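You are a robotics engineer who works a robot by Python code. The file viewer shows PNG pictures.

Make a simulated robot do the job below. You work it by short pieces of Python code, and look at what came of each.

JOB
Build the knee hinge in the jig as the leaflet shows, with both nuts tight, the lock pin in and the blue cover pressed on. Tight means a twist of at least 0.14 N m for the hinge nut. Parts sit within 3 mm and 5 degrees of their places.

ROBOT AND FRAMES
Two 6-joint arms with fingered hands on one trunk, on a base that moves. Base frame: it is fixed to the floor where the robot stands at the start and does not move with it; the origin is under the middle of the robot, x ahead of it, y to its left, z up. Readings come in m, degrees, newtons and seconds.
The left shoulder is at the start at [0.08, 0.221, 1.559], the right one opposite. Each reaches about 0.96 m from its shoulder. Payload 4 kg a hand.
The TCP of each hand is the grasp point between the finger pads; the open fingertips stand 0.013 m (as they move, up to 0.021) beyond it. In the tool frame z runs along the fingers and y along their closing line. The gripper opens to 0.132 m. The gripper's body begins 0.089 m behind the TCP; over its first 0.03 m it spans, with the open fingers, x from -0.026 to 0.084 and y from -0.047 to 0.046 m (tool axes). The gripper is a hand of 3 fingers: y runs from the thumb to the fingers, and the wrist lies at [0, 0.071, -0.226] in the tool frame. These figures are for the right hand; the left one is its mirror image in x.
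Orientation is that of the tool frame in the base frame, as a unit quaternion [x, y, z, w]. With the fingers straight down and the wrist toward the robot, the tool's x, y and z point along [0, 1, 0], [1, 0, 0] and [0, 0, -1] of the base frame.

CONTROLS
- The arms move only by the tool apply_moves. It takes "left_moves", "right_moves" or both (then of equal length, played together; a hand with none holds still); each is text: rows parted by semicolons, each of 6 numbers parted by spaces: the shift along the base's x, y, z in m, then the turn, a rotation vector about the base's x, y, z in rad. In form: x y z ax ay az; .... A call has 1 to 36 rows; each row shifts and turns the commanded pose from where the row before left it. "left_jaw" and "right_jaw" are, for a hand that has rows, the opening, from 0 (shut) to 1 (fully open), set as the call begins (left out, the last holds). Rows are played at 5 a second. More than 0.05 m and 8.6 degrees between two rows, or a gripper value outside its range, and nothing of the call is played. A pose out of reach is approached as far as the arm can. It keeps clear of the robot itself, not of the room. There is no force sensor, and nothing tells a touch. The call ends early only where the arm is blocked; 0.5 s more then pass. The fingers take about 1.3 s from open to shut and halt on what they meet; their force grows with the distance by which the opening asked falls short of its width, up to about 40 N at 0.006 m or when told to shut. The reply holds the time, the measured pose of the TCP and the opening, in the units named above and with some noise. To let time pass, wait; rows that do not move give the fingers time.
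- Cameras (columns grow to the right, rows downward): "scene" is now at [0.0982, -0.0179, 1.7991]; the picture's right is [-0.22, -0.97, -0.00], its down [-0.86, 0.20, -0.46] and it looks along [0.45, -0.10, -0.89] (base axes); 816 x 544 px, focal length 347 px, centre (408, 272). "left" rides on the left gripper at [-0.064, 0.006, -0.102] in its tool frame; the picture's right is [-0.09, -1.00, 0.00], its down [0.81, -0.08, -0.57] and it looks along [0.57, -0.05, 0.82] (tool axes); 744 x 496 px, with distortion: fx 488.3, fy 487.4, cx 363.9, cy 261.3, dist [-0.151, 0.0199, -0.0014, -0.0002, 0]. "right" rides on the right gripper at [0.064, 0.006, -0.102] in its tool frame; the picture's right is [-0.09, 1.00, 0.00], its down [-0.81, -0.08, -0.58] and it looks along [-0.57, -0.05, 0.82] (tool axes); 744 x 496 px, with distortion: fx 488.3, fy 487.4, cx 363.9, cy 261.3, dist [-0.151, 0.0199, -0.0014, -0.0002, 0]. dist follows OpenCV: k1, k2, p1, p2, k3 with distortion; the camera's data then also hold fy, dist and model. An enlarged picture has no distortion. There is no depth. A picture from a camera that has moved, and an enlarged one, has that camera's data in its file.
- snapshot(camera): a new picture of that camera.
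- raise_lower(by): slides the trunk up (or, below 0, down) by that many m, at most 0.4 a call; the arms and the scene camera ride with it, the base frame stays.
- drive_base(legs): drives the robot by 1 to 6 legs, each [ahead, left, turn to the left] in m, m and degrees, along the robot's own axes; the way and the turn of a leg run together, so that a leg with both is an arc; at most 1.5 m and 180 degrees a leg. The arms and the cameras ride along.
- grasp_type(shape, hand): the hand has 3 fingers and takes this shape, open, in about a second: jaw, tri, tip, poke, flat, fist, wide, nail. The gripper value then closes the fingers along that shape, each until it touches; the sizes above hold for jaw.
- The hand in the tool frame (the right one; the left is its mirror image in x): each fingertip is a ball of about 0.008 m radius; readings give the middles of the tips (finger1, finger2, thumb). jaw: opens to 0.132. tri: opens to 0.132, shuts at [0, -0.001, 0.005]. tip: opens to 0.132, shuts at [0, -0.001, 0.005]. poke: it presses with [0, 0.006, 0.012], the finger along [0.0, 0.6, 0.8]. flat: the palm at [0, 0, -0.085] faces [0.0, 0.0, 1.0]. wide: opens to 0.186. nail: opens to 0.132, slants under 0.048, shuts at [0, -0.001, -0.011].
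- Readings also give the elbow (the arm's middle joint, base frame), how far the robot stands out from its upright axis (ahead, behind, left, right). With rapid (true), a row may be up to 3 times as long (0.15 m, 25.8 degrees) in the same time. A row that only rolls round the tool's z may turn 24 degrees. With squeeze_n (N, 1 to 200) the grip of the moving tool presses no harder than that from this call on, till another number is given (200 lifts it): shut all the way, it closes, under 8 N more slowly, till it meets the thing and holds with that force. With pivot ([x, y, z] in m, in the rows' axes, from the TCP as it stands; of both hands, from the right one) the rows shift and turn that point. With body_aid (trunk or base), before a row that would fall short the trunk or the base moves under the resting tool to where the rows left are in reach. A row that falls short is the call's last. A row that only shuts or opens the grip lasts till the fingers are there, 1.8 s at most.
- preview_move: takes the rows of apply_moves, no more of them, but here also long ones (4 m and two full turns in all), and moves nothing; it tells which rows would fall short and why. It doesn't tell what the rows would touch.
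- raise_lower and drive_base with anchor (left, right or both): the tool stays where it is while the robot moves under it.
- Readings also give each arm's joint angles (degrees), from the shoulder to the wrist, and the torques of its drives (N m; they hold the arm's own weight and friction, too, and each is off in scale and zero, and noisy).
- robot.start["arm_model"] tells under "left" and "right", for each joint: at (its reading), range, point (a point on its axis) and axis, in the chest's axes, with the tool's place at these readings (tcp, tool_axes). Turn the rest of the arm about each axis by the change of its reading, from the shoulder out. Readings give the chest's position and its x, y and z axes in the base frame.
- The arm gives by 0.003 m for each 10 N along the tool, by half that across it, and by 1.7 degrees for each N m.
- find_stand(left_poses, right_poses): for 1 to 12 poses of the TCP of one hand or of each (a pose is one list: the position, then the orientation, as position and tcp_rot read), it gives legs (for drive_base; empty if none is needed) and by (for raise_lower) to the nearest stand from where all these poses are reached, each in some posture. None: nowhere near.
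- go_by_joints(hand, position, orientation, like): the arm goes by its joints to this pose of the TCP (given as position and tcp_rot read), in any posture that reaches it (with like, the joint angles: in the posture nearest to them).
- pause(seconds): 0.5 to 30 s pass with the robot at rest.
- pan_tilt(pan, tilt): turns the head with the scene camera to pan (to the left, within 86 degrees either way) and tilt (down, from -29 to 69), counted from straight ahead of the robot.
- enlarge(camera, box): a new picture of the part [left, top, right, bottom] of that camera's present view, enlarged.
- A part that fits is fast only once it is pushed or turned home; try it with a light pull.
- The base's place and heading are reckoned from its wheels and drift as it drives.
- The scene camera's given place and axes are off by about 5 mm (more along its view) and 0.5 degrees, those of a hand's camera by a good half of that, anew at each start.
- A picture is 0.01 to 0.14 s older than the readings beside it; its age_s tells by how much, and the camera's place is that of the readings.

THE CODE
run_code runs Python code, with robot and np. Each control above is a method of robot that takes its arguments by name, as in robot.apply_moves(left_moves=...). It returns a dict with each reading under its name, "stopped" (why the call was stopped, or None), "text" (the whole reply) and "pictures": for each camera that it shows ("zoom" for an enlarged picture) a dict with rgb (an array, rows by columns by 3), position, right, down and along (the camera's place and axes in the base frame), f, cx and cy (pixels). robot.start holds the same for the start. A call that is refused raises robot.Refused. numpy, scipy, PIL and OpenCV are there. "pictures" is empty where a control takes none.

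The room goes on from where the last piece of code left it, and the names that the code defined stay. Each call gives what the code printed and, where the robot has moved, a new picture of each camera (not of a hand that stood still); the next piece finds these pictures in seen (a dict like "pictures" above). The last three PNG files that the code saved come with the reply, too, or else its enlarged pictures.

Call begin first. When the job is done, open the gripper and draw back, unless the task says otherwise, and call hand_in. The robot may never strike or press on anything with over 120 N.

Request:
begin()

```text
The code runs in /workdir/runs/start0.
time: 0.0
left_position: [0.5627, -0.0746, 0.9755]
left_tcp_rot: [0.707, 0.707, 0.001, -0.001]
left_width: 0.1319
left_shape: jaw
left_fingertips: [[-0.012, 0.0743, 0.0051], [0.0121, 0.074, 0.0049], [-0.0004, -0.0751, 0.0041]]
left_joint angles: [-28.0, 50.4, 0.0, 20.7, 18.4, -106.7, 27.6]
left_joint torques: [0.8, 15.54, 1.4, 6.56, 0.39, -0.08, -0.34]
left_elbow: [0.3558, 0.0741, 1.3508]
right_position: [0.2137, -0.6244, 0.9419]
right_tcp_rot: [0.707, 0.707, -0.001, -0.001]
right_width: 0.1318
right_shape: jaw
right_fingertips: [[0.0125, 0.074, 0.0051], [-0.0116, 0.0743, 0.005], [0.0005, -0.0752, 0.0046]]
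right_joint angles: [63.2, 10.8, 0.0, 80.8, -37.1, -108.0, -69.8]
right_joint torques: [-0.62, 12.08, -0.4, 8.19, -0.31, -0.4, 0.08]
right_elbow: [0.1264, -0.3157, 1.1954]
trunk travel left (down, up): [-0.811, 0.029]
robot x, y, heading: [-0.002, 0.0017, -0.1]
stands out: [0.699, 0.29, 0.315, 0.675]
chest position: [0.003, -0.0022, 1.5585]
chest axes: [[1.0, 0.0, -0.0024], [0.0, 1.0, 0.0018], [0.0024, -0.0018, 1.0]]
head pan, tilt: [-13.0, 62.3]
at 0 s; pictures: scene, right, left
```

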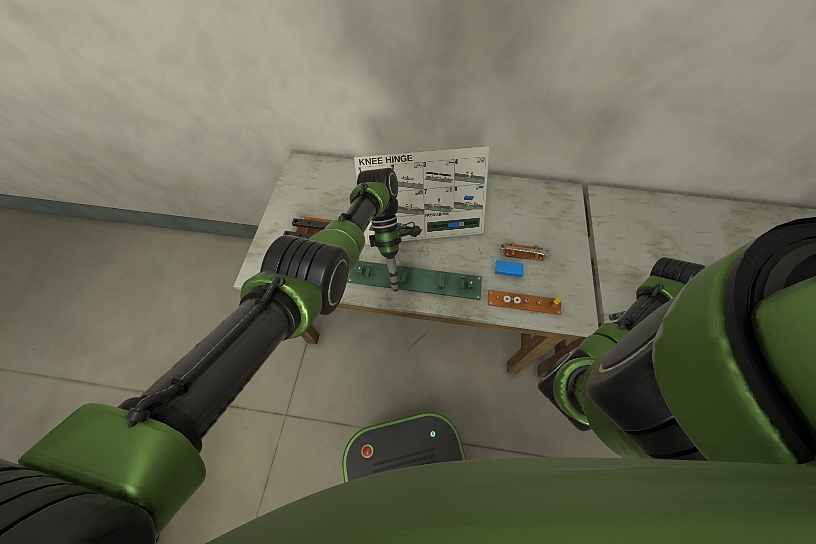

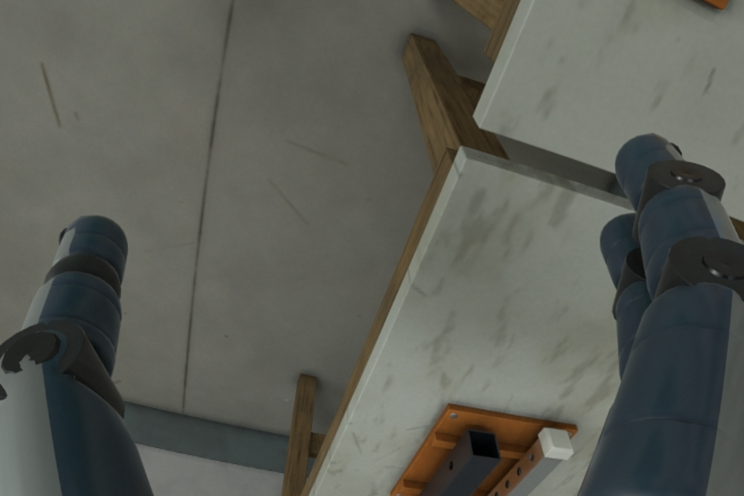

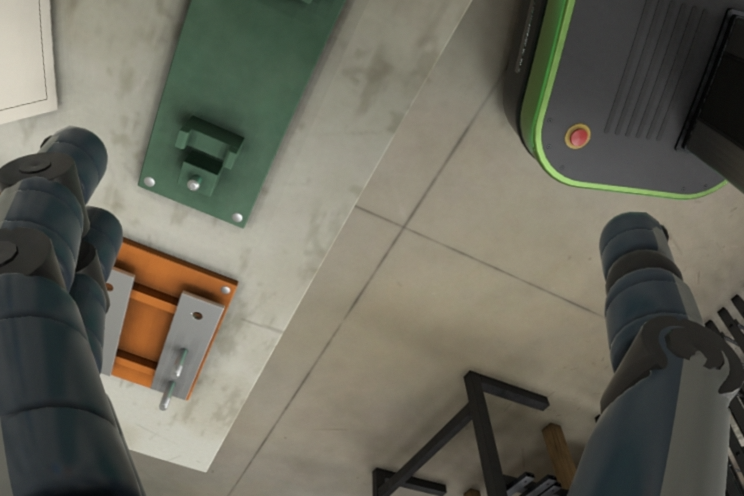

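```python
import numpy as np
from PIL import Image
print(robot.start.keys())
print(robot.start['arm_model'])
for k,v in robot.start['pictures'].items():
    print(k,{a:b for a,b in v.items() if a!='rgb'})
r=robot.enlarge(camera='scene',box=[350,140,500,240])
r=robot.enlarge(camera='scene',box=[470,225,590,325])
r=robot.enlarge(camera='scene',box=[335,230,495,320])
```

```text
dict_keys(['stopped', 'text', 'time', 'left_position', 'left_tcp_rot', 'left_width', 'left_shape', 'left_fingertips', 'left_joint angles', 'left_joint torques', 'left_elbow', 'right_position', 'right_tcp_rot', 'right_width', 'right_shape', 'right_fingertips', 'right_joint angles', 'right_joint torques', 'right_elbow', 'trunk travel left (down, up)', 'robot x, y, heading', 'stands out', 'chest position', 'chest axes', 'head pan, tilt', 'pictures', 'arm_model'])
{'left': {'at': [-28.03, 50.41, 0.0, 20.69, 18.37, -106.71, 27.64], 'range': [[-107.0, 107.0], [-66.0, 124.0], [0.0, 0.0], [2.0, 147.0], [-164.0, 164.0], [-115.0, 115.0], [-172.0, 172.0]], 'point': [[0.076, 0.2238, 0.1035], [0.0763, 0.2236, -0.0001], [0.153, 0.1827, -0.0715], [0.3532, 0.0761, -0.2089], [0.4339, 0.033, -0.28], [0.6283, -0.0705, -0.3547], [0.5835, -0.0706, -0.4085]], 'axis': [[-0.0024, 0.0018, 1.0], [-0.47, -0.8827, 0.0004], [0.0, 0.0, 0.0], [-0.47, -0.8827, 0.0004], [-0.8359, 0.4452, 0.3212], [-0.3566, -0.8852, 0.2989], [0.64, 0.0016, 0.7683]], 'slides': [False, False, False, False, False, False, False], 'tcp': [0.5584, -0.071, -0.5806], 'tool_axes': [[0.0002, 1.0, -0.0023], [1.0, -0.0002, 0.0036], [0.0036, -0.0023, -1.0]]}, 'right': {'at': [63.2, 10.76, 0.0, 80.82, -37.06, -108.05, -69.79], 'range': [[-107.0, 107.0], [-66.0, 124.0], [0.0, 0.0], [2.0, 147.0], [-164.0, 164.0], [-115.0, 115.0], [-172.0, 172.0]], 'point': [[0.076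, -0.2179, 0.1043], [0.0763, -0.2181, 0.0007], [0.086, -0.237, -0.1098], [0.1255, -0.3145, -0.3603], [0.1754, -0.4131, -0.395], [0.2802, -0.6206, -0.3879], [0.2354, -0.6208, -0.4417]], 'axis': [[0.0024, -0.0018, -1.0], [-0.8926, -0.4508, -0.0013], [0.0, 0.0, 0.0], [-0.8926, -0.4508, -0.0013], [0.4506, -0.8922, 0.0301], [-0.7212, -0.3439, 0.6013], [-0.6399, -0.0019, -0.7685]], 'slides': [False, False, False, False, False, False, False], 'tcp': [0.2103, -0.6212, -0.6138], 'tool_axes': [[0.0001, 1.0, -0.0025], [1.0, -0.0001, 0.0038], [0.0038, -0.0025, -1.0]]}}
scene {'position': array([ 0.0982, -0.0179,  1.7991]), 'right': array([-0.2246, -0.9744, -0.0012]), 'down': array([-0.8637,  0.1997, -0.4628]), 'along': array([ 0.4512, -0.1029, -0.8865]), 'f': 347.1, 'cx': 408.0, 'cy': 272.0, 'age_s': 0.046}
right {'position': array([ 0.221 , -0.5595,  1.0432]), 'right': array([ 0.9958, -0.0923, -0.0016]), 'down': array([-0.0745, -0.8154,  0.574 ]), 'along': array([-0.0542, -0.5714, -0.8189]), 'f': 488.3, 'cx': 363.9, 'cy': 261.3, 'fy': 487.4, 'dist': array([-0.151 ,  0.0199, -0.0014, -0.0002,  0.    ]), 'model': 'radial', 'age_s': 0.036}
left {'position': array([ 0.5684, -0.1388,  1.0763]), 'right': array([-0.9956, -0.093 ,  0.0016]), 'down': array([-0.0752,  0.8145,  0.5754]), 'along': array([-0.0549,  0.5727, -0.818 ]), 'f': 488.3, 'cx': 363.9, 'cy': 261.3, 'fy': 487.4, 'dist': array([-0.151 ,  0.0199, -0.0014, -0.0002,  0.    ]), 'model': 'radial', 'age_s': 0.034}
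at 0 s; pictures: 002_zoom.png, 003_zoom.png, 004_zoom.png
```

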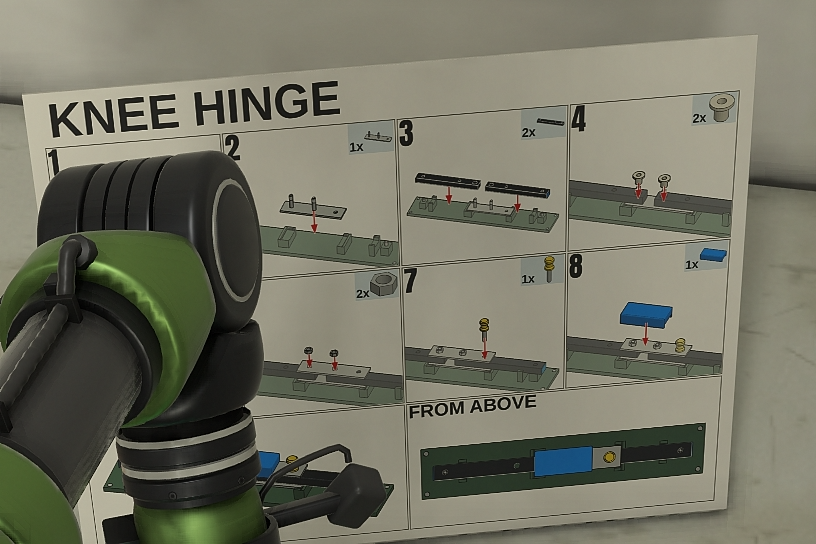

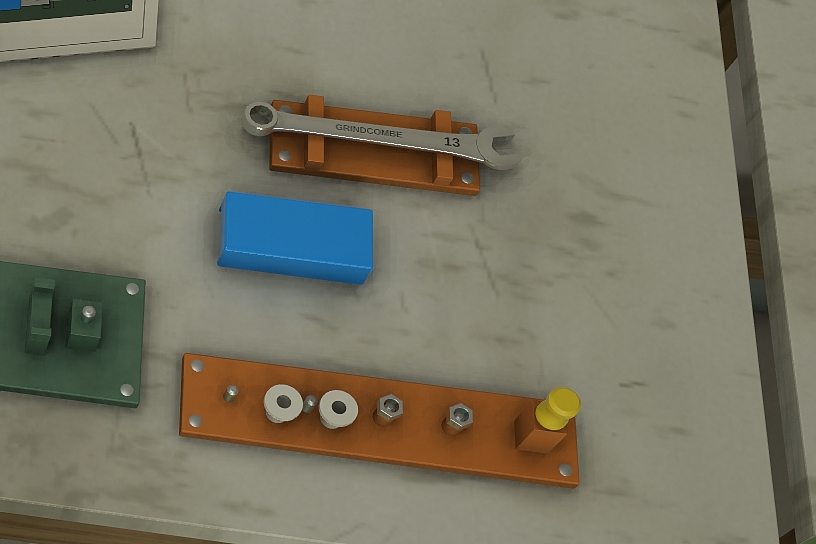

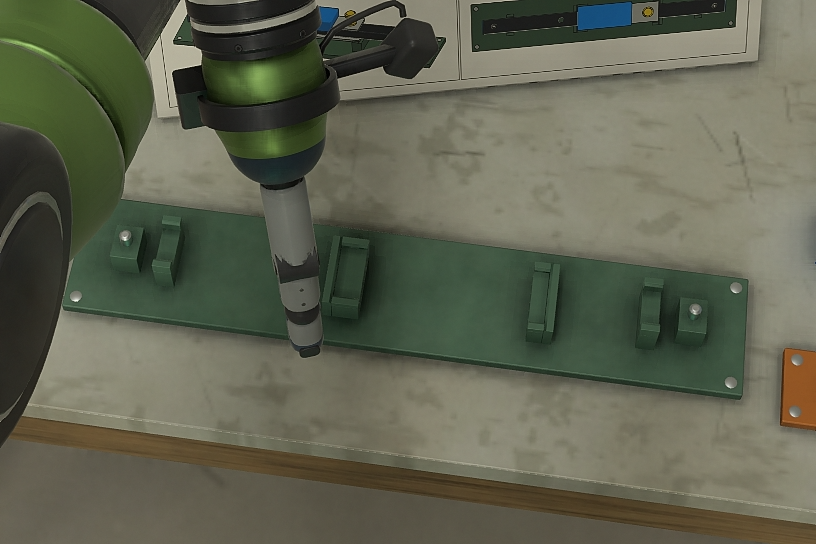

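```python
import numpy as np, cv2
from scipy.spatial.transform import Rotation as Rot
np.set_printoptions(precision=4,suppress=True,linewidth=150)
S={'last':robot.start}
def upd(r):
    if 'left_position' in r: S['last']=r
    return r
def pose(h):
    r=S['last']; return np.array(r[h+'_position'],float),Rot.from_quat(r[h+'_tcp_rot'])
def rows_txt(rows): return '; '.join(' '.join('%.6f'%v for v in r) for r in rows)
def brief(r,h=None):
    for hh in ([h] if h else ['left','right']):
        R=Rot.from_quat(r[hh+'_tcp_rot']).as_matrix()
        print(hh,'p',np.array(r[hh+'_position']),'w',r[hh+'_width'],'y',R[:,1],'z',R[:,2],'q',r[hh+'_joint angles'])
    print('t',r['time'],'stopped',r['stopped'])
r=upd(robot.apply_moves(left_moves=rows_txt([[-0.02,0.04,0.012,0,0,0]]*11)))
brief(r); print(r['text'])
```

```text
left p [ 0.5536 -0.0565  0.98  ] w 0.1319 y [1. 0. 0.] z [ 0.      0.0028 -1.    ] q [-27.0, 41.7, 0.0, 38.3, 18.8, -115.6, 29.7]
right p [ 0.2141 -0.6243  0.9418] w 0.1318 y [ 1.      0.     -0.0028] z [-0.0028  0.     -1.    ] q [63.1, 10.8, 0.0, 80.7, -37.1, -108.1, -69.8]
t 1.3 stopped None
time: 1.3
left_position: [0.5536, -0.0565, 0.98]
left_tcp_rot: [0.707, 0.707, 0.001, -0.001]
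left_width: 0.1319
left_shape: jaw
left_fingertips: [[-0.012, 0.0743, 0.0051], [0.0121, 0.074, 0.0049], [-0.0004, -0.0751, 0.0041]]
left_joint angles: [-27.0, 41.7, 0.0, 38.3, 18.8, -115.6, 29.7]
left_joint torques: [0.97, 15.62, 0.55, 7.08, 0.4, -0.08, -0.33]
left_elbow: [0.3276, 0.0964, 1.3052]
left hand out of reach, approached as far as the arm can: row 1 (row 1: joint 5 at its end (1 is at the shoulder); short by 0.026 m and 0.0 degrees)
right_position: [0.2141, -0.6243, 0.9418]
right_tcp_rot: [0.707, 0.707, -0.001, -0.001]
right_width: 0.1318
right_shape: jaw
right_fingertips: [[0.0125, 0.074, 0.0051], [-0.0116, 0.0743, 0.005], [0.0005, -0.0752, 0.0046]]
right_joint angles: [63.1, 10.8, 0.0, 80.7, -37.1, -108.1, -69.8]
right_joint torques: [-0.53, 11.5, -0.43, 8.5, -0.36, -0.47, 0.05]
right_elbow: [0.1286, -0.3191, 1.1956]
left joints allow a turn about the tool's z of: [0.0, -140.0]
trunk travel left (down, up): [-0.811, 0.029]
robot x, y, heading: [-0.002, 0.0017, -0.1]
stands out: [0.69, 0.29, 0.314, 0.675]
chest position: [0.003, -0.0022, 1.5585]
chest axes: [[1.0, 0.0, -0.0024], [0.0, 1.0, 0.0018], [0.0024, -0.0018, 1.0]]
head pan, tilt: [-13.0, 62.3]
at 1 s; pictures: scene, left
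```

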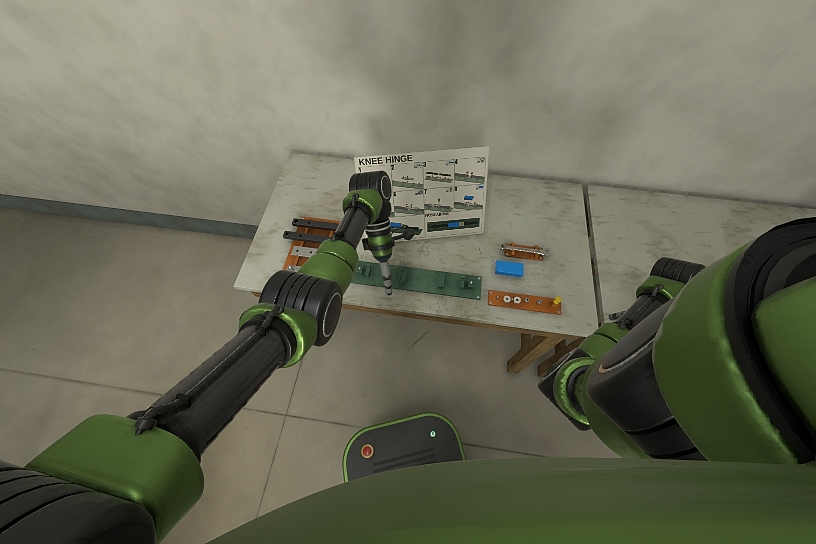

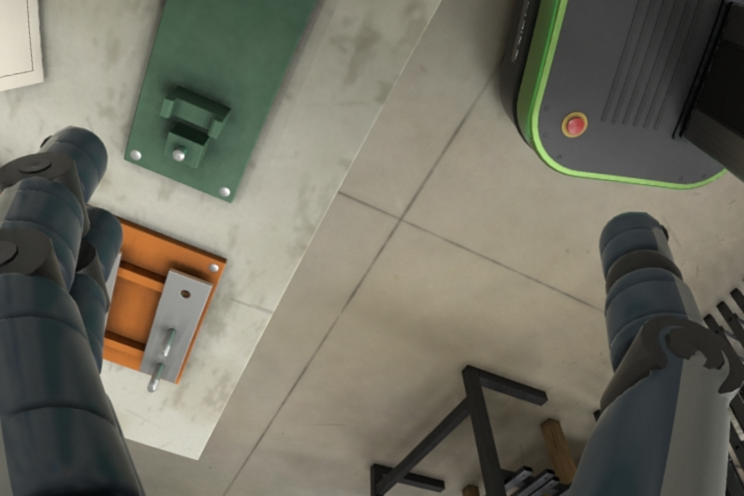

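```python
from scipy.optimize import least_squares
AM=robot.start['arm_model']
IDX=[0,1,3,4,5,6]
def fk_chest(h,q):
    m=AM[h]; R=np.eye(3); t=np.zeros(3); pts=[]
    for i in range(7):
        p=np.array(m['point'][i]); pts.append(R@p+t)
        if i==2: continue
        a=np.array(m['axis'][i]); a=a/np.linalg.norm(a)
        Ri=Rot.from_rotvec(a*np.radians(q[i]-m['at'][i])).as_matrix()
        t=R@(p-Ri@p)+t; R=R@Ri
    T=np.array(m['tool_axes']).T
    return R@np.array(m['tcp'])+t, R@T, pts
def chest(r=None):
    r=r or S['last']
    return np.array(r['chest position'],float),np.array(r['chest axes'],float).T
def fk(h,q,ch=None):
    c,C=ch or chest()
    p,R,pts=fk_chest(h,q)
    return c+C@p, C@R, [c+C@x for x in pts]
for h in ['left','right']:
    p,R,_=fk(h,S['last'][h+'_joint angles']); print(p,S['last'][h+'_position']); print(R)
def ik(h,p,R,q0,ch=None):
    ch=ch or chest()
    rg=np.array(AM[h]['range'])[IDX]
    def full(x):
        q=np.zeros(7); q[IDX]=x; return q
    def f(x):
        pp,RR,_=fk(h,full(x),ch)
        return np.r_[(pp-p)*1,Rot.from_matrix(RR@R.T).as_rotvec()*0.3]
    x0=np.clip(np.array(q0,float)[IDX],rg[:,0]+1e-3,rg[:,1]-1e-3)
    s=least_squares(f,x0,bounds=(rg[:,0],rg[:,1]),x_scale=50,max_nfev=60)
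    return full(s.x),np.linalg.norm(s.fun)
def Rdown(yaw):
    # yaw: direction (deg) of the tool's y axis in the base xy plane
    a=np.radians(yaw); y=np.array([np.cos(a),np.sin(a),0]); z=np.array([0,0,-1.]); x=np.cross(y,z)
    return np.c_[x,y,z]
import time
t0=time.time()
for yaw in range(-180,180,30):
    out=[]
    for q0 in ([0,20,0,60,0,-60,0],[0,20,0,60,0,60,0],[0,20,0,60,90,-60,-90],[0,20,0,60,-90,-60,90]):
        q,e=ik('left',np.array([0.5,0.2,0.98]),Rdown(yaw),q0)
        if e<1e-3: out.append(tuple(np.round(q).astype(int).tolist()))
    print(yaw,set(out))
print(time.time()-t0)
```

```text
[ 0.5502 -0.0543  0.9815] [0.5536, -0.0565, 0.98]
[[ 0.0007  1.     -0.0005]
 [ 1.     -0.0007  0.0014]
 [ 0.0014 -0.0005 -1.    ]]
[ 0.2123 -0.6218  0.9428] [0.2141, -0.6243, 0.9418]
[[-0.0012  1.     -0.0002]
 [ 1.      0.0012  0.001 ]
 [ 0.001  -0.0002 -1.    ]]
-180 set()
-150 {(-9, -3, 0, 103, -26, -69, -139)}
-120 {(-12, 2, 0, 98, -38, -86, -110)}
-90 {(-12, 8, 0, 91, -40, -105, -86)}
-60 set()
-30 set()
0 set()
30 set()
60 set()
90 {(7, 6, 0, 92, -139, 101, -89), (7, 6, 0, 92, 41, -101, 91)}
120 {(6, 1, 0, 99, -144, 83, -65), (6, 1, 0, 99, 36, -83, 115)}
150 {(2, -3, 0, 104, 22, -67, 145), (2, -3, 0, 104, -158, 66, -35)}
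2.4071996212005615
at 1 s; pictures: none, as the robot has not moved
```

```python
def plan(p0,R0,p1,R1,step=0.04,astep=7.5,n=None):
    R0=R0 if isinstance(R0,Rot) else Rot.from_matrix(R0)
    R1=R1 if isinstance(R1,Rot) else Rot.from_matrix(R1)
    d=np.array(p1)-np.array(p0); rv=(R1*R0.inv()).as_rotvec()
    k=max(1,int(np.ceil(np.linalg.norm(d)/step-1e-9)),int(np.ceil(np.degrees(np.linalg.norm(rv))/astep-1e-9)))
    if n: k=max(k,n)
    return [np.r_[d/k,rv/k]]*k
p,R=pose('left')
rows=plan(p,R,p+[0,0,0.0],Rdown(60))+plan(p,Rdown(60),[0.42,0.45,1.05],Rdown(120))
print(len(rows))
r=robot.preview_move(left_moves=rows_txt(rows)); print(r['text'])
```

```text
23
every row is in reach
left fingertips at the last pose, as now bent (base frame): [[0.393, 0.521, 1.046], [0.372, 0.509, 1.046], [0.457, 0.386, 1.047]]
at 1 s; pictures: scene
```

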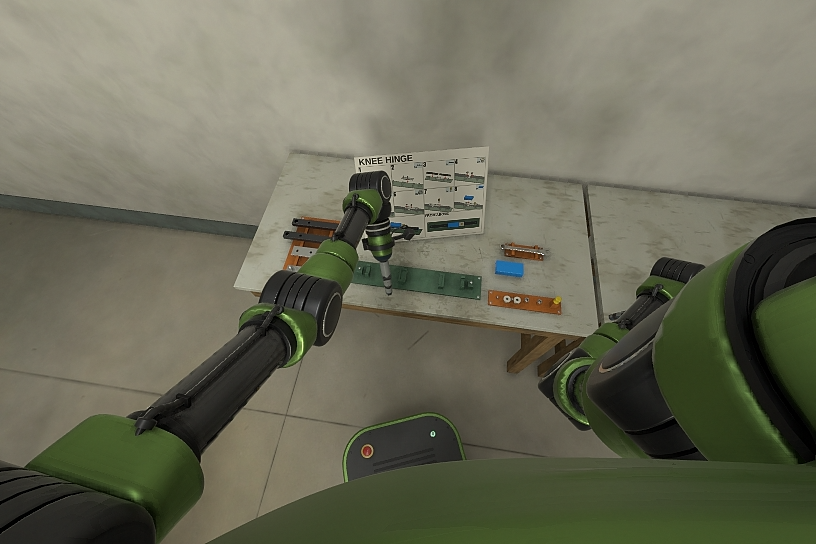

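```python
r=upd(robot.apply_moves(left_moves=rows_txt(rows))); brief(r,'left')
r1=robot.enlarge(camera='scene',box=[350,140,500,240])
r2=robot.enlarge(camera='scene',box=[352,160,430,212])
r3=robot.enlarge(camera='scene',box=[255,200,375,290])
```

```text
left p [0.4201 0.4501 1.0504] w 0.1319 y [-0.4986  0.8668  0.0009] z [ 0.0033  0.003  -1.    ] q [43.9, 7.4, 0.0, 103.3, 43.4, -114.3, 93.3]
t 6.8 stopped None
at 7 s; pictures: scene, left, 010_zoom.png, 011_zoom.png, 012_zoom.png
```

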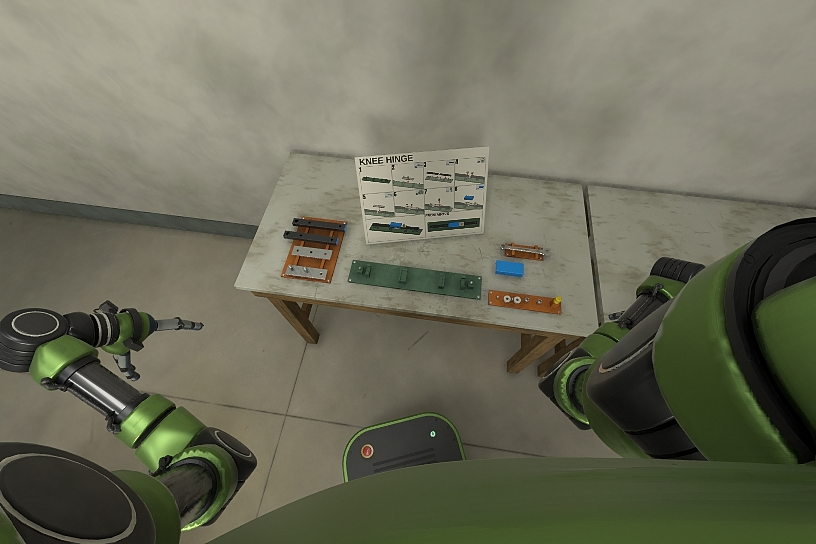

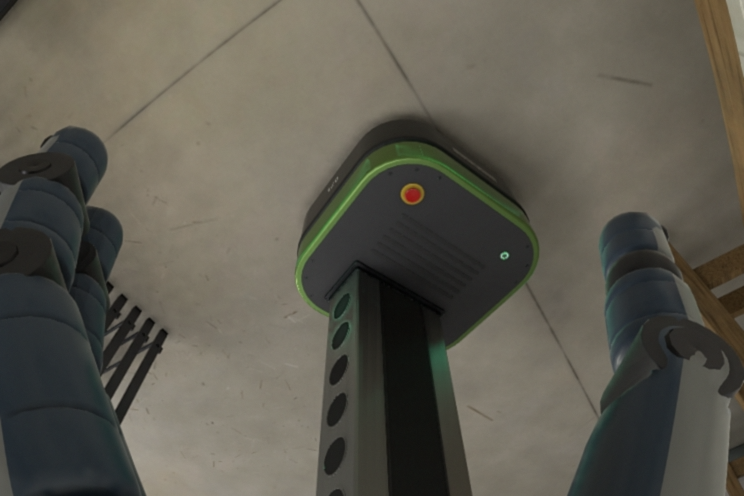

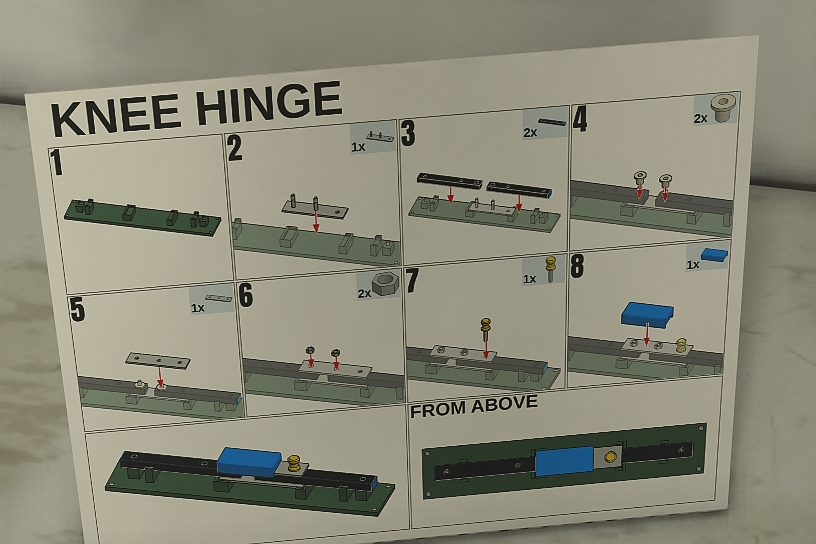

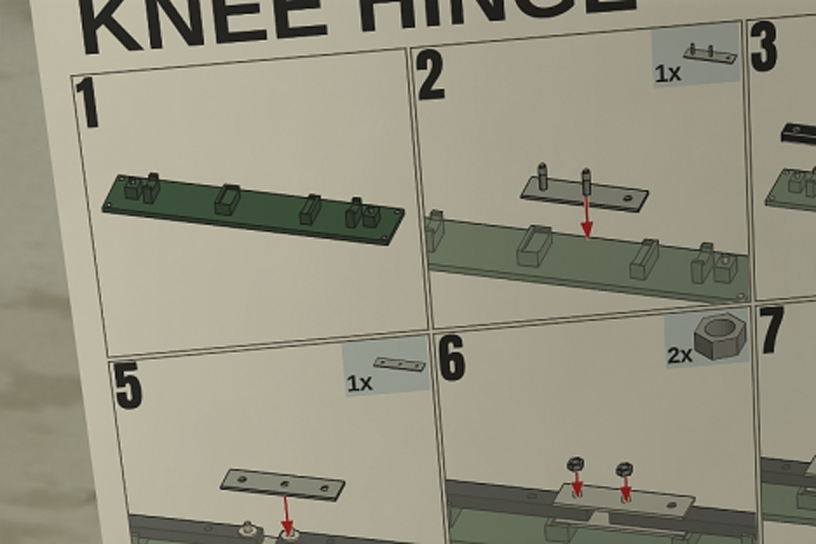

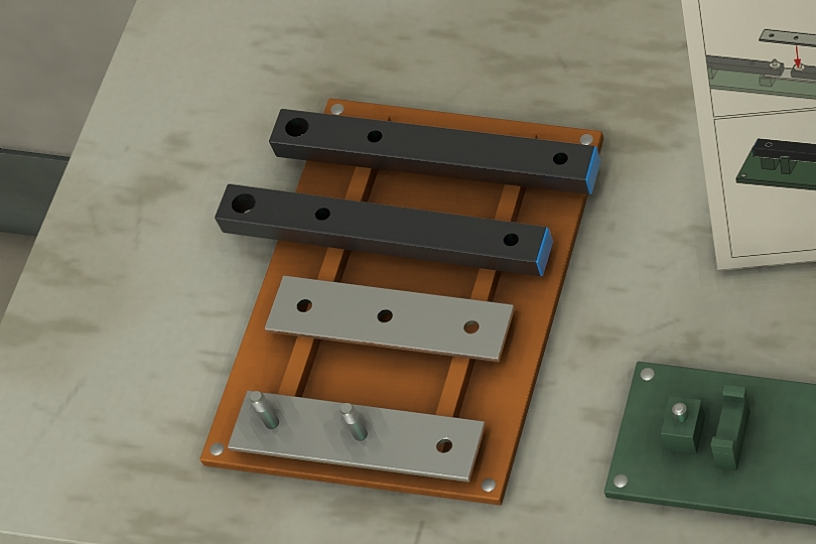

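```python
def ray(c,u,v):
    if 'dist' in c and c['dist'] is not None and np.any(np.array(c['dist'])!=0):
        K=np.array([[c['f'],0,c['cx']],[0,c.get('fy',c['f']),c['cy']],[0,0,1]])
        x,y=cv2.undistortPointsIter(np.array([[[u,v]]],float),K,np.array(c['dist'],float),None,None,(cv2.TERM_CRITERIA_COUNT|cv2.TERM_CRITERIA_EPS,50,1e-9))[0,0]
    else:
        x=(u-c['cx'])/c['f']; y=(v-c['cy'])/c.get('fy',c['f'])
    d=np.array(c['right'])*x+np.array(c['down'])*y+np.array(c['along'])
    return np.array(c['position'],float),d/np.linalg.norm(d)
def onz(c,u,v,z):
    o,d=ray(c,u,v); return o+d*(z-o[2])/d[2]
def proj(c,P):
    P=np.atleast_2d(P)-np.array(c['position'])
    X=np.c_[P@np.array(c['right']),P@np.array(c['down']),P@np.array(c['along'])]
    x=X[:,0]/X[:,2]; y=X[:,1]/X[:,2]
    if 'dist' in c and c['dist'] is not None:
        k1,k2,p1,p2,k3=c['dist']; r2=x*x+y*y; s=1+k1*r2+k2*r2*r2+k3*r2**3
        x,y=x*s+2*p1*x*y+p2*(r2+2*x*x), y*s+p1*(r2+2*y*y)+2*p2*x*y
    return np.c_[x*c['f']+c['cx'],y*c.get('fy',c['f'])+c['cy']].squeeze()
def tri(obs):
    A=np.zeros((3,3)); b=np.zeros(3); rs=[ray(*o) for o in obs]
    for o,d in rs:
        M=np.eye(3)-np.outer(d,d); A+=M; b+=M@o
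    P=np.linalg.solve(A,b)
    return P,[float(np.round(np.linalg.norm(np.cross(P-o,d))*1000,2)) for o,d in rs]
z3=r3['pictures']['zoom']; print({a:b for a,b in z3.items() if a!='rgb'})
L0=robot.start['pictures']['left']
print(tri([(z3,647,374),(L0,149,182)]))
print(tri([(z3,620,481),(L0,238,217)]))
print(tri([(z3,488,485),(L0,226,290)]))
sc=seen['scene']
for uv in [(235,288),(597,336),(291,152),(583,184),(351,279),(478,296),(366,244),(484,233),(613,316)]:
    print(uv,onz(sc,*uv,0.78))
```

```text
{'position': array([ 0.0967, -0.0153,  1.7992]), 'right': array([-0.2246, -0.9744,  0.    ]), 'down': array([-0.8633,  0.199 , -0.4638]), 'along': array([ 0.4519, -0.1042, -0.886 ]), 'f': 2097.9, 'cx': 970.1, 'cy': 435.2, 'age_s': 0.033}
(array([0.7158, 0.0334, 0.7457]), [1.08, 1.08])
(array([0.6484, 0.0582, 0.748 ]), [0.29, 0.29])
(array([0.6618, 0.1303, 0.7504]), [0.31, 0.31])
(235, 288) [0.6853 0.4235 0.78  ]
(597, 336) [ 0.2755 -0.6427  0.78  ]
(291, 152) [1.2569 0.203  0.78  ]
(583, 184) [ 0.8362 -0.872   0.78  ]
(351, 279) [0.6333 0.0528 0.78  ]
(478, 296) [ 0.4818 -0.3339  0.78  ]
(366, 244) [ 0.7557 -0.0181  0.78  ]
(484, 233) [ 0.7075 -0.4307  0.78  ]
(613, 316) [ 0.323  -0.7213  0.78  ]
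at 7 s; pictures: none, as the robot has not moved
```

```python
def yawrange(h,p,ch,ystart):
    seeds=([0,20,0,60,40,-80,90],[0,20,0,60,-40,-80,-90])
    res=[]
    for ys in ystart:
        ok=None
        for s in seeds:
            q,e=ik(h,np.array(p),Rdown(ys),s,ch)
            if e<5e-4 and q[5]<0: ok=q;break
        if ok is None: res.append(None); continue
        lim=[]
        for sg in (-1,1):
            q=ok; y=ys
            while abs(y-ys)<360:
                q2,e=ik(h,np.array(p),Rdown(y+sg*10),q,ch)
                if e>5e-4 or np.abs(q2-q).max()>40: break
                y+=sg*10; q=q2
            lim.append(y)
        res.append(tuple(lim))
    return res
t0=time.time()
for cz in (1.58,1.5):
  ch=(np.array([0,0,cz]),np.eye(3))
  for x in (0.35,0.42,0.5,0.57):
    print(cz,x,[ (y,yawrange('right',[x,y,0.79],ch,[90,-90])) for y in (-0.3,-0.1,0.05)])
print(time.time()-t0)
```

```text
1.58 0.35 [(-0.3, [(-190, 160), (-190, 160)]), (-0.1, [(-150, 200), (-150, 200)]), (0.05, [(70, 220), (-130, 20)])]
1.58 0.42 [(-0.3, [(-190, 160), (-190, 160)]), (-0.1, [(-150, 190), (-150, 190)]), (0.05, [None, (-130, -50)])]
1.58 0.5 [(-0.3, [(70, 160), None]), (-0.1, [None, (-160, -80)]), (0.05, [None, None])]
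1.58 0.57 [(-0.3, [None, None]), (-0.1, [None, None]), (0.05, [None, None])]
1.5 0.35 [(-0.3, [(10, 150), (-190, -50)]), (-0.1, [(50, 200), (-150, -10)]), (0.05, [(-130, 220), (-130, 220)])]
1.5 0.42 [(-0.3, [(0, 160), (-180, -30)]), (-0.1, [(-150, 190), (-150, 190)]), (0.05, [(-130, 210), (-130, 210)])]
1.5 0.5 [(-0.3, [(-180, 160), (-180, 160)]), (-0.1, [(-160, 190), (-160, 190)]), (0.05, [None, (-140, -40)])]
1.5 0.57 [(-0.3, [(60, 160), (-180, -80)]), (-0.1, [(90, 180), (-160, -60)]), (0.05, [None, (-140, -90)])]
14.544694185256958
at 7 s; pictures: none, as the robot has not moved
```

```python
r4=robot.enlarge(camera='scene',box=[340,235,490,335]); z4=r4['pictures']['zoom']
a=onz(sc,351,279,0.748); b=onz(sc,478,296,0.748); d=a-b
print(a,b,np.degrees(np.arctan2(d[1],d[0])))
r=upd(robot.drive_base(legs=[[0,0,-21.5]])); print(r['text'])
r=upd(robot.drive_base(legs=[[0.16,0.07,0]])); print(r['text'])
r=upd(robot.pan_tilt(pan=0,tilt=62))
```

```text
[0.6501 0.0549 0.748 ] [ 0.4939 -0.3439  0.748 ] 68.61069774641136
time: 8.6
left_position: [0.5564, 0.2648, 1.0509]
left_tcp_rot: [-0.072, 0.997, 0.0, 0.001]
left_width: 0.1319
left_shape: jaw
left_fingertips: [[-0.012, 0.0743, 0.0051], [0.0121, 0.074, 0.0049], [-0.0004, -0.0751, 0.0041]]
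left_joint angles: [44.0, 7.4, 0.0, 103.3, 43.3, -114.4, 93.3]
left_joint torques: [1.05, 7.85, 0.41, 9.26, 0.93, 0.43, -0.5]
left_elbow: [0.2342, 0.2057, 1.1903]
right_position: [-0.03, -0.6595, 0.9419]
right_tcp_rot: [0.828, 0.561, 0.0, 0.0]
right_width: 0.1318
right_shape: jaw
right_fingertips: [[0.0125, 0.074, 0.0051], [-0.0116, 0.0743, 0.005], [0.0005, -0.0752, 0.0046]]
right_joint angles: [63.1, 11.0, 0.0, 80.4, -37.1, -108.1, -69.7]
right_joint torques: [-0.87, 12.29, -0.38, 8.09, -0.31, -0.47, 0.07]
right_elbow: [0.0043, -0.3431, 1.1973]
trunk travel left (down, up): [-0.811, 0.029]
robot x, y, heading: [-0.0052, 0.0015, -21.5]
stands out: [0.498, 0.29, 0.579, 0.673]
chest position: [0.0022, -0.0002, 1.5578]
chest axes: [[0.9293, -0.3694, -0.0016], [0.3694, 0.9293, -0.0001], [0.0015, -0.0005, 1.0]]
head pan, tilt: [-13.0, 62.3]
time: 11.0
left_position: [0.7283, 0.271, 1.0526]
left_tcp_rot: [-0.073, 0.997, 0.0, 0.002]
left_width: 0.1319
left_shape: jaw
left_fingertips: [[-0.012, 0.0743, 0.0051], [0.0121, 0.074, 0.0049], [-0.0004, -0.0751, 0.0041]]
left_joint angles: [44.0, 7.4, 0.0, 103.3, 43.4, -114.4, 93.3]
left_joint torques: [0.14, 8.46, 1.31, 8.76, 0.52, 0.54, -0.33]
left_elbow: [0.4076, 0.2157, 1.1931]
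right_position: [0.1424, -0.652, 0.9417]
right_tcp_rot: [0.828, 0.561, 0.0, 0.0]
right_width: 0.1318
right_shape: jaw
right_fingertips: [[0.0125, 0.074, 0.0051], [-0.0116, 0.0743, 0.005], [0.0005, -0.0752, 0.0046]]
right_joint angles: [63.1, 11.0, 0.0, 80.4, -37.1, -108.0, -69.7]
right_joint torques: [-1.49, 12.88, -0.75, 7.77, -0.28, -0.5, 0.12]
right_elbow: [0.1774, -0.3387, 1.1974]
trunk travel left (down, up): [-0.811, 0.029]
robot x, y, heading: [0.1723, 0.0072, -21.7]
stands out: [0.497, 0.29, 0.578, 0.674]
chest position: [0.1747, 0.0062, 1.5595]
chest axes: [[0.9295, -0.3689, -0.0008], [0.3689, 0.9295, 0.0006], [0.0005, -0.0009, 1.0]]
head pan, tilt: [-13.0, 62.3]
at 12 s; pictures: scene, right, left, 014_zoom.png
```

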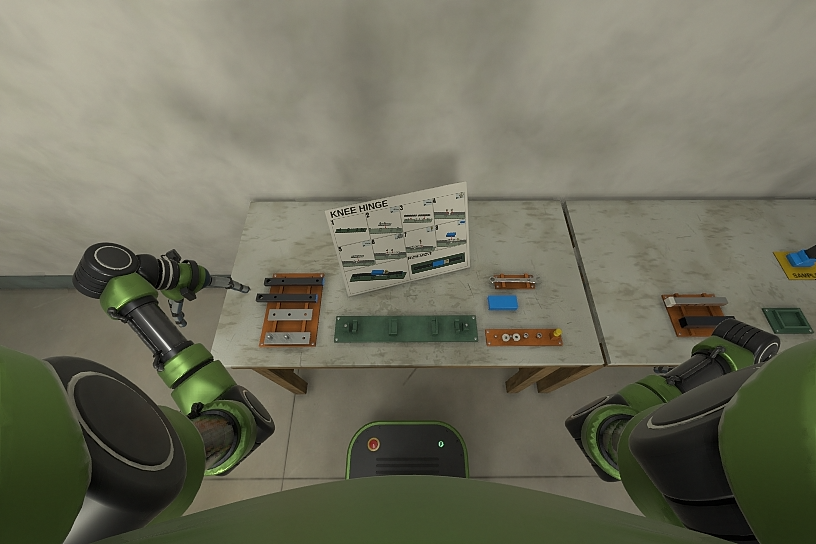

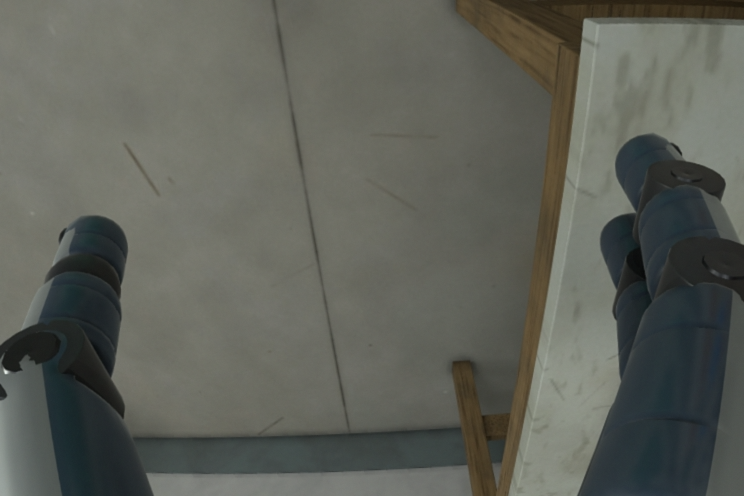

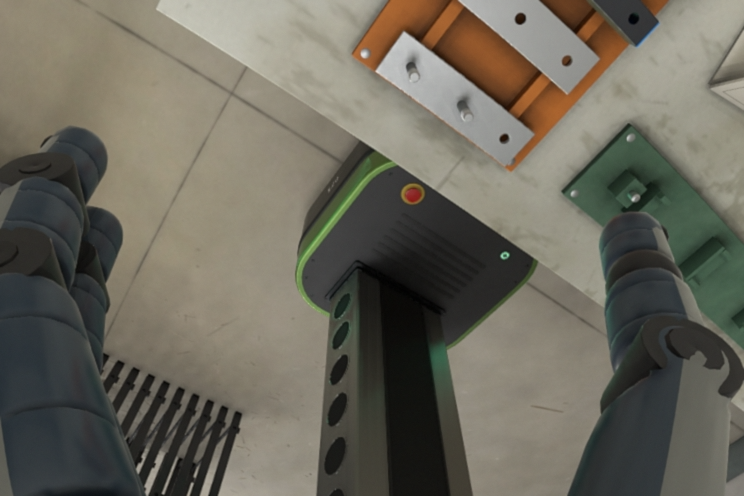

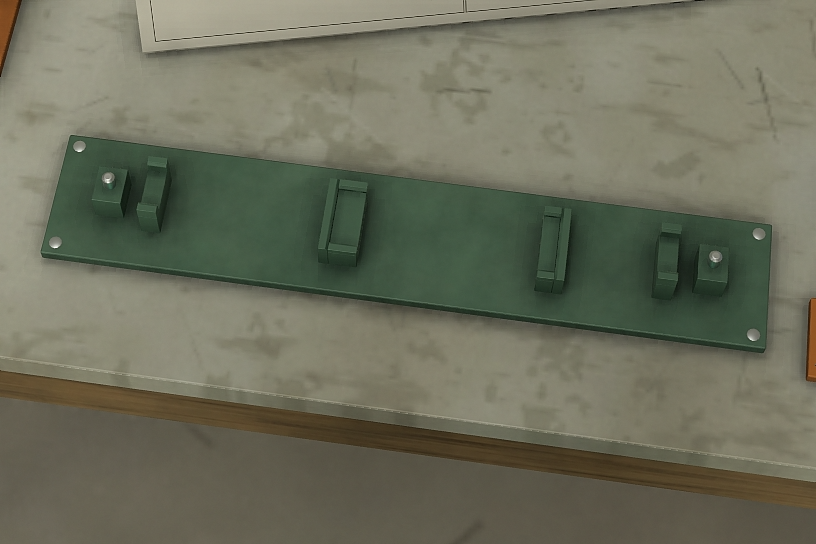

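```python
HD=-21.4; O=np.array([0.1723,0.0072,0]); RW=Rot.from_euler('z',HD,degrees=True).as_matrix()
def toW(p): return RW.T@(np.array(p,float)-O)
def toB(p): return RW@np.array(p,float)+O
def camW(c):
    d=dict(c); d['position']=toW(c['position'])
    for k in ('right','down','along'): d[k]=RW.T@np.array(c[k],float)
    return d
def poseW(h,r=None):
    r=r or S['last']; return toW(r[h+'_position']),RW.T@Rot.from_quat(r[h+'_tcp_rot']).as_matrix()
def yawof(R): return np.degrees(np.arctan2(R[1,1],R[0,1]))
def rowsB(rows): return rows_txt([np.r_[RW@np.array(r[:3]),RW@np.array(r[3:])] for r in rows])
def st(h,r=None):
    r=r or S['last']; p,R=poseW(h,r)
    print(h,'p',p,'yaw %.1f'%yawof(R),'z',R[:,2].round(3),'w',r[h+'_width'],'q',r[h+'_joint angles'],'t',r['time'])
def chk(r):
    bad=[l for l in r['text'].split('\n') if any(k in l for k in ('reach','short','block','stopp','bump','backed'))]
    if r.get('stopped') or bad: print('!!',r.get('stopped'),bad); return False
    return True
def play(h,rows,jaw=None,**kw):
    ok=True
    for i in range(0,len(rows),36):
        a={h+'_moves':rowsB(rows[i:i+36])}
        if jaw is not None: a[h+'_jaw']=jaw
        r=upd(robot.apply_moves(**a,**kw)); ok=chk(r)
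        if not ok: break
    S['ok']=ok
    return r
def zoom(cam,box):
    r=robot.enlarge(camera=cam,box=[float(b) for b in box]); return camW(r['pictures']['zoom'])
za=zoom('scene',[395,178,475,258]); zb=zoom('scene',[335,235,475,300]); zc=zoom('scene',[650,235,816,345])
st('left'); st('right')
```

```text
left p [0.4228 0.4486 1.051 ] yaw 119.8 z [ 0.004  0.002 -1.   ] w 0.1319 q [44.0, 7.4, 0.0, 103.3, 43.4, -114.4, 93.3] t 12.1
right p [ 0.2125 -0.6248  0.9417] yaw -0.2 z [ 0.  0. -1.] w 0.1318 q [63.1, 11.0, 0.0, 80.4, -37.1, -108.1, -69.6] t 12.1
at 12 s; pictures: 019_zoom.png, 020_zoom.png, 021_zoom.png
```

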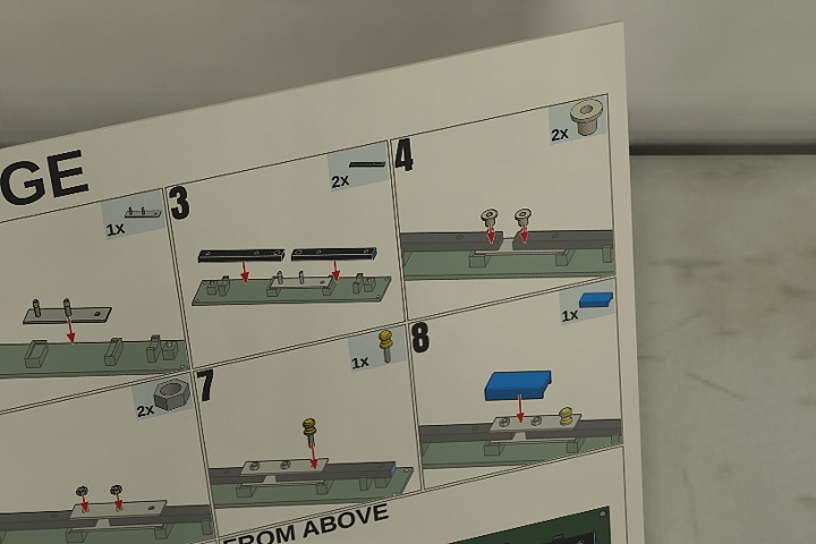

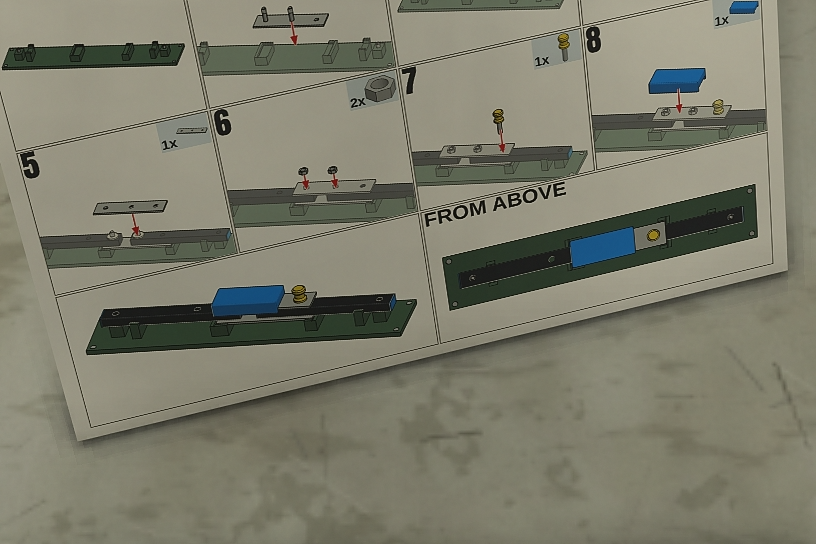

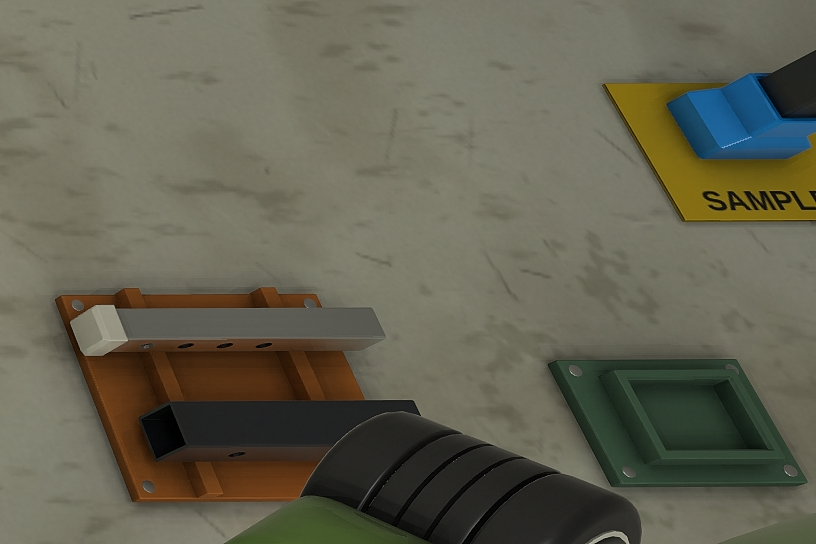

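```python
zT=zoom('scene',[235,265,362,350]); zJ=zoom('scene',[330,280,482,380]); zS=zoom('scene',[465,268,585,348])
```

```text
at 12 s; pictures: 022_zoom.png, 023_zoom.png, 024_zoom.png
```

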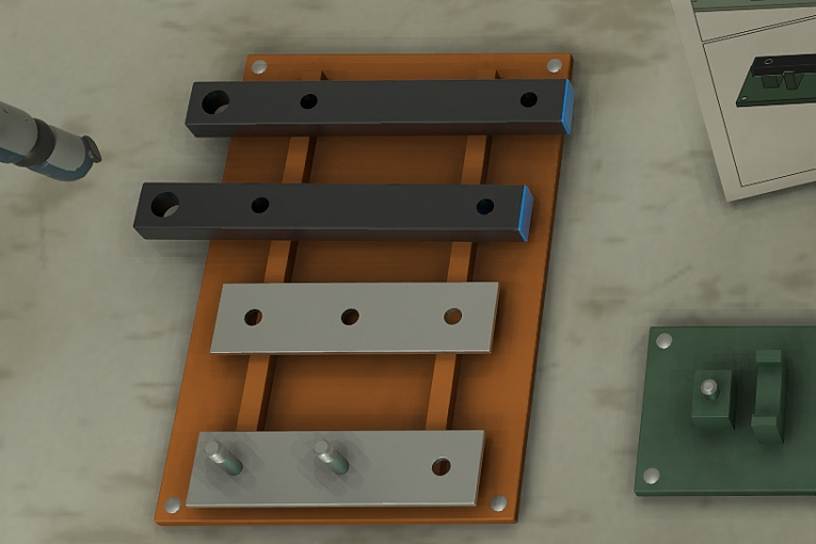

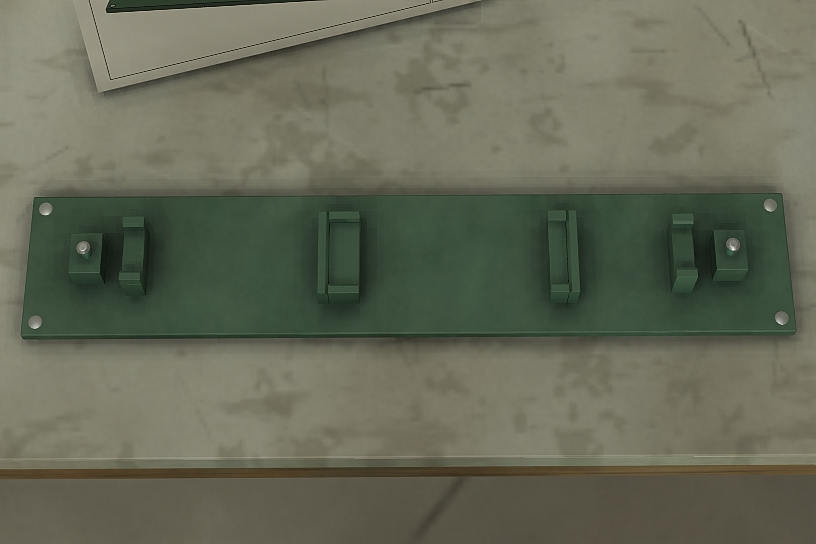

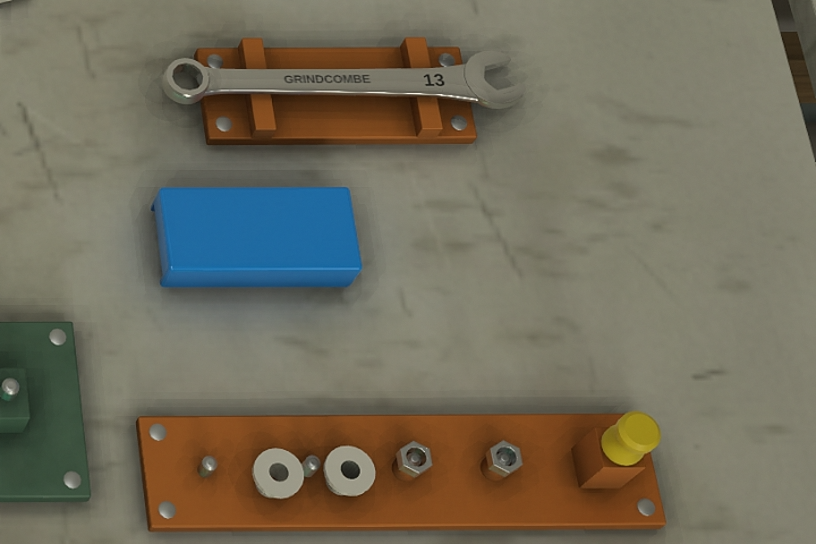

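```python
for n,c,uv,z in [('jig rivet FL',zJ,(35,322),.748),('BL',zJ,(45,209),.748),('FR',zJ,(782,318),.748),('BR',zJ,(770,205),.748),
 ('pinL',zJ,(83,247),.785),('pinR',zJ,(733,244),.785),('cradleL',zJ,(329,252),.765),('cradleR',zJ,(567,252),.765),
 ('plate FL',zT,(187,505),.77),('plate BL',zT,(200,432),.77),('plate FR',zT,(475,504),.77),('plate BR',zT,(484,431),.77),('hole',zT,(441,466),.77),
 ('top h1',zT,(253,317),.77),('h2',zT,(350,316),.77),('h3',zT,(453,316),.77),
 ('bar1 big',zT,(165,204),.78),('mid',zT,(260,205),.78),('far',zT,(485,206),.78),('bar2 big',zT,(215,102),.78),('mid',zT,(309,101),.78),('far',zT,(529,100),.78),
 ('bush1',zS,(278,472),.765),('bush2',zS,(350,469),.765),('nut1',zS,(415,456),.77),('nut2',zS,(505,456),.77),('pin',zS,(638,431),.8),('cover',zS,(260,228),.76),('spanner',zS,(340,80),.77),
 ('leaflet BL',zJ,(100,92),.74),('leaflet BR',zb,(787,270),.74)]:
    print(n,onz(c,*uv,z))
```

```text
jig rivet FL [0.4217 0.2208 0.748 ]
BL [0.4909 0.2212 0.748 ]
FR [ 0.4224 -0.2122  0.748 ]
BR [ 0.4918 -0.2117  0.748 ]
pinL [0.4541 0.1897 0.785 ]
pinR [ 0.4545 -0.181   0.785 ]
cradleL [0.4575 0.0504 0.765 ]
cradleR [ 0.457  -0.0878  0.765 ]
plate FL [0.4015 0.4344 0.77  ]
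plate BL [0.4373 0.435  0.77  ]
plate FR [0.4015 0.2983 0.77  ]
plate BR [0.4372 0.2986 0.77  ]
hole [0.42   0.3169 0.77  ]
top h1 [0.4959 0.4199 0.77  ]
h2 [0.4963 0.3722 0.77  ]
h3 [0.4961 0.3214 0.77  ]
bar1 big [0.5525 0.4706 0.78  ]
mid [0.5517 0.4229 0.78  ]
far [0.5507 0.3102 0.78  ]
bar2 big [0.6094 0.4561 0.78  ]
mid [0.6098 0.408  0.78  ]
far [0.61   0.2952 0.78  ]
bush1 [ 0.4205 -0.3018  0.765 ]
bush2 [ 0.4218 -0.3345  0.765 ]
nut1 [ 0.4261 -0.3631  0.77  ]
nut2 [ 0.426  -0.4036  0.77  ]
pin [ 0.4276 -0.4524  0.8   ]
cover [ 0.5418 -0.311   0.76  ]
spanner [ 0.6157 -0.3574  0.77  ]
leaflet BL [0.5706 0.1957 0.74  ]
leaflet BR [ 0.6804 -0.2185  0.74  ]
at 12 s; pictures: none, as the robot has not moved
```

```python
for i in range(5):
    t0=time.time(); r=robot.snapshot(camera='left'); c=r['pictures']['left']
    print(round(time.time()-t0,2),list(r.keys()) if i==0 else '',r.get('left_position'),r.get('left_tcp_rot'),c['position'].tolist(),c['along'].tolist(),c['right'].tolist())
for i in range(4):
    r=upd(robot.pause(seconds=0.5)); print(r['left_position'],r['left_tcp_rot'],r['left_joint angles'],r['left_joint torques'],r['chest position'])
```

```text
0.92 ['stopped', 'text', 'taken', 'pictures'] None None [0.7905, 0.2872, 1.1541] [-0.558, -0.1361, -0.8185] [0.2369, -0.9716, 0.0]
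0.83  None None [0.7905, 0.2872, 1.1541] [-0.558, -0.1361, -0.8185] [0.2369, -0.9716, 0.0]
0.68  None None [0.7905, 0.2872, 1.1541] [-0.558, -0.1361, -0.8185] [0.2369, -0.9716, 0.0]
0.73  None None [0.7905, 0.2872, 1.1541] [-0.558, -0.1361, -0.8185] [0.2369, -0.9716, 0.0]
0.75  None None [0.7905, 0.2872, 1.1541] [-0.558, -0.1361, -0.8185] [0.2369, -0.9716, 0.0]
[0.7296, 0.2707, 1.051] [-0.073, 0.997, 0.0, 0.002] [44.0, 7.4, 0.0, 103.3, 43.4, -114.4, 93.3] [0.23, 8.04, 1.58, 8.43, 0.95, 0.34, -0.29] [0.1754, 0.0056, 1.5592]
[0.7296, 0.2707, 1.051] [-0.073, 0.997, 0.0, 0.002] [44.0, 7.4, 0.0, 103.3, 43.4, -114.4, 93.3] [-0.27, 9.27, 0.91, 8.6, 0.7, 0.36, -0.38] [0.1753, 0.0056, 1.5592]
[0.7296, 0.2707, 1.051] [-0.073, 0.997, 0.0, 0.002] [44.0, 7.4, 0.0, 103.3, 43.4, -114.4, 93.3] [0.4, 8.41, 1.38, 8.37, 0.77, 0.42, -0.35] [0.1753, 0.0056, 1.5592]
[0.7296, 0.2707, 1.051] [-0.073, 0.997, 0.0, 0.002] [44.0, 7.4, 0.0, 103.3, 43.4, -114.4, 93.3] [0.78, 7.69, 0.7, 8.34, 0.78, 0.51, -0.38] [0.1753, 0.0056, 1.5592]
at 14 s; pictures: scene
```

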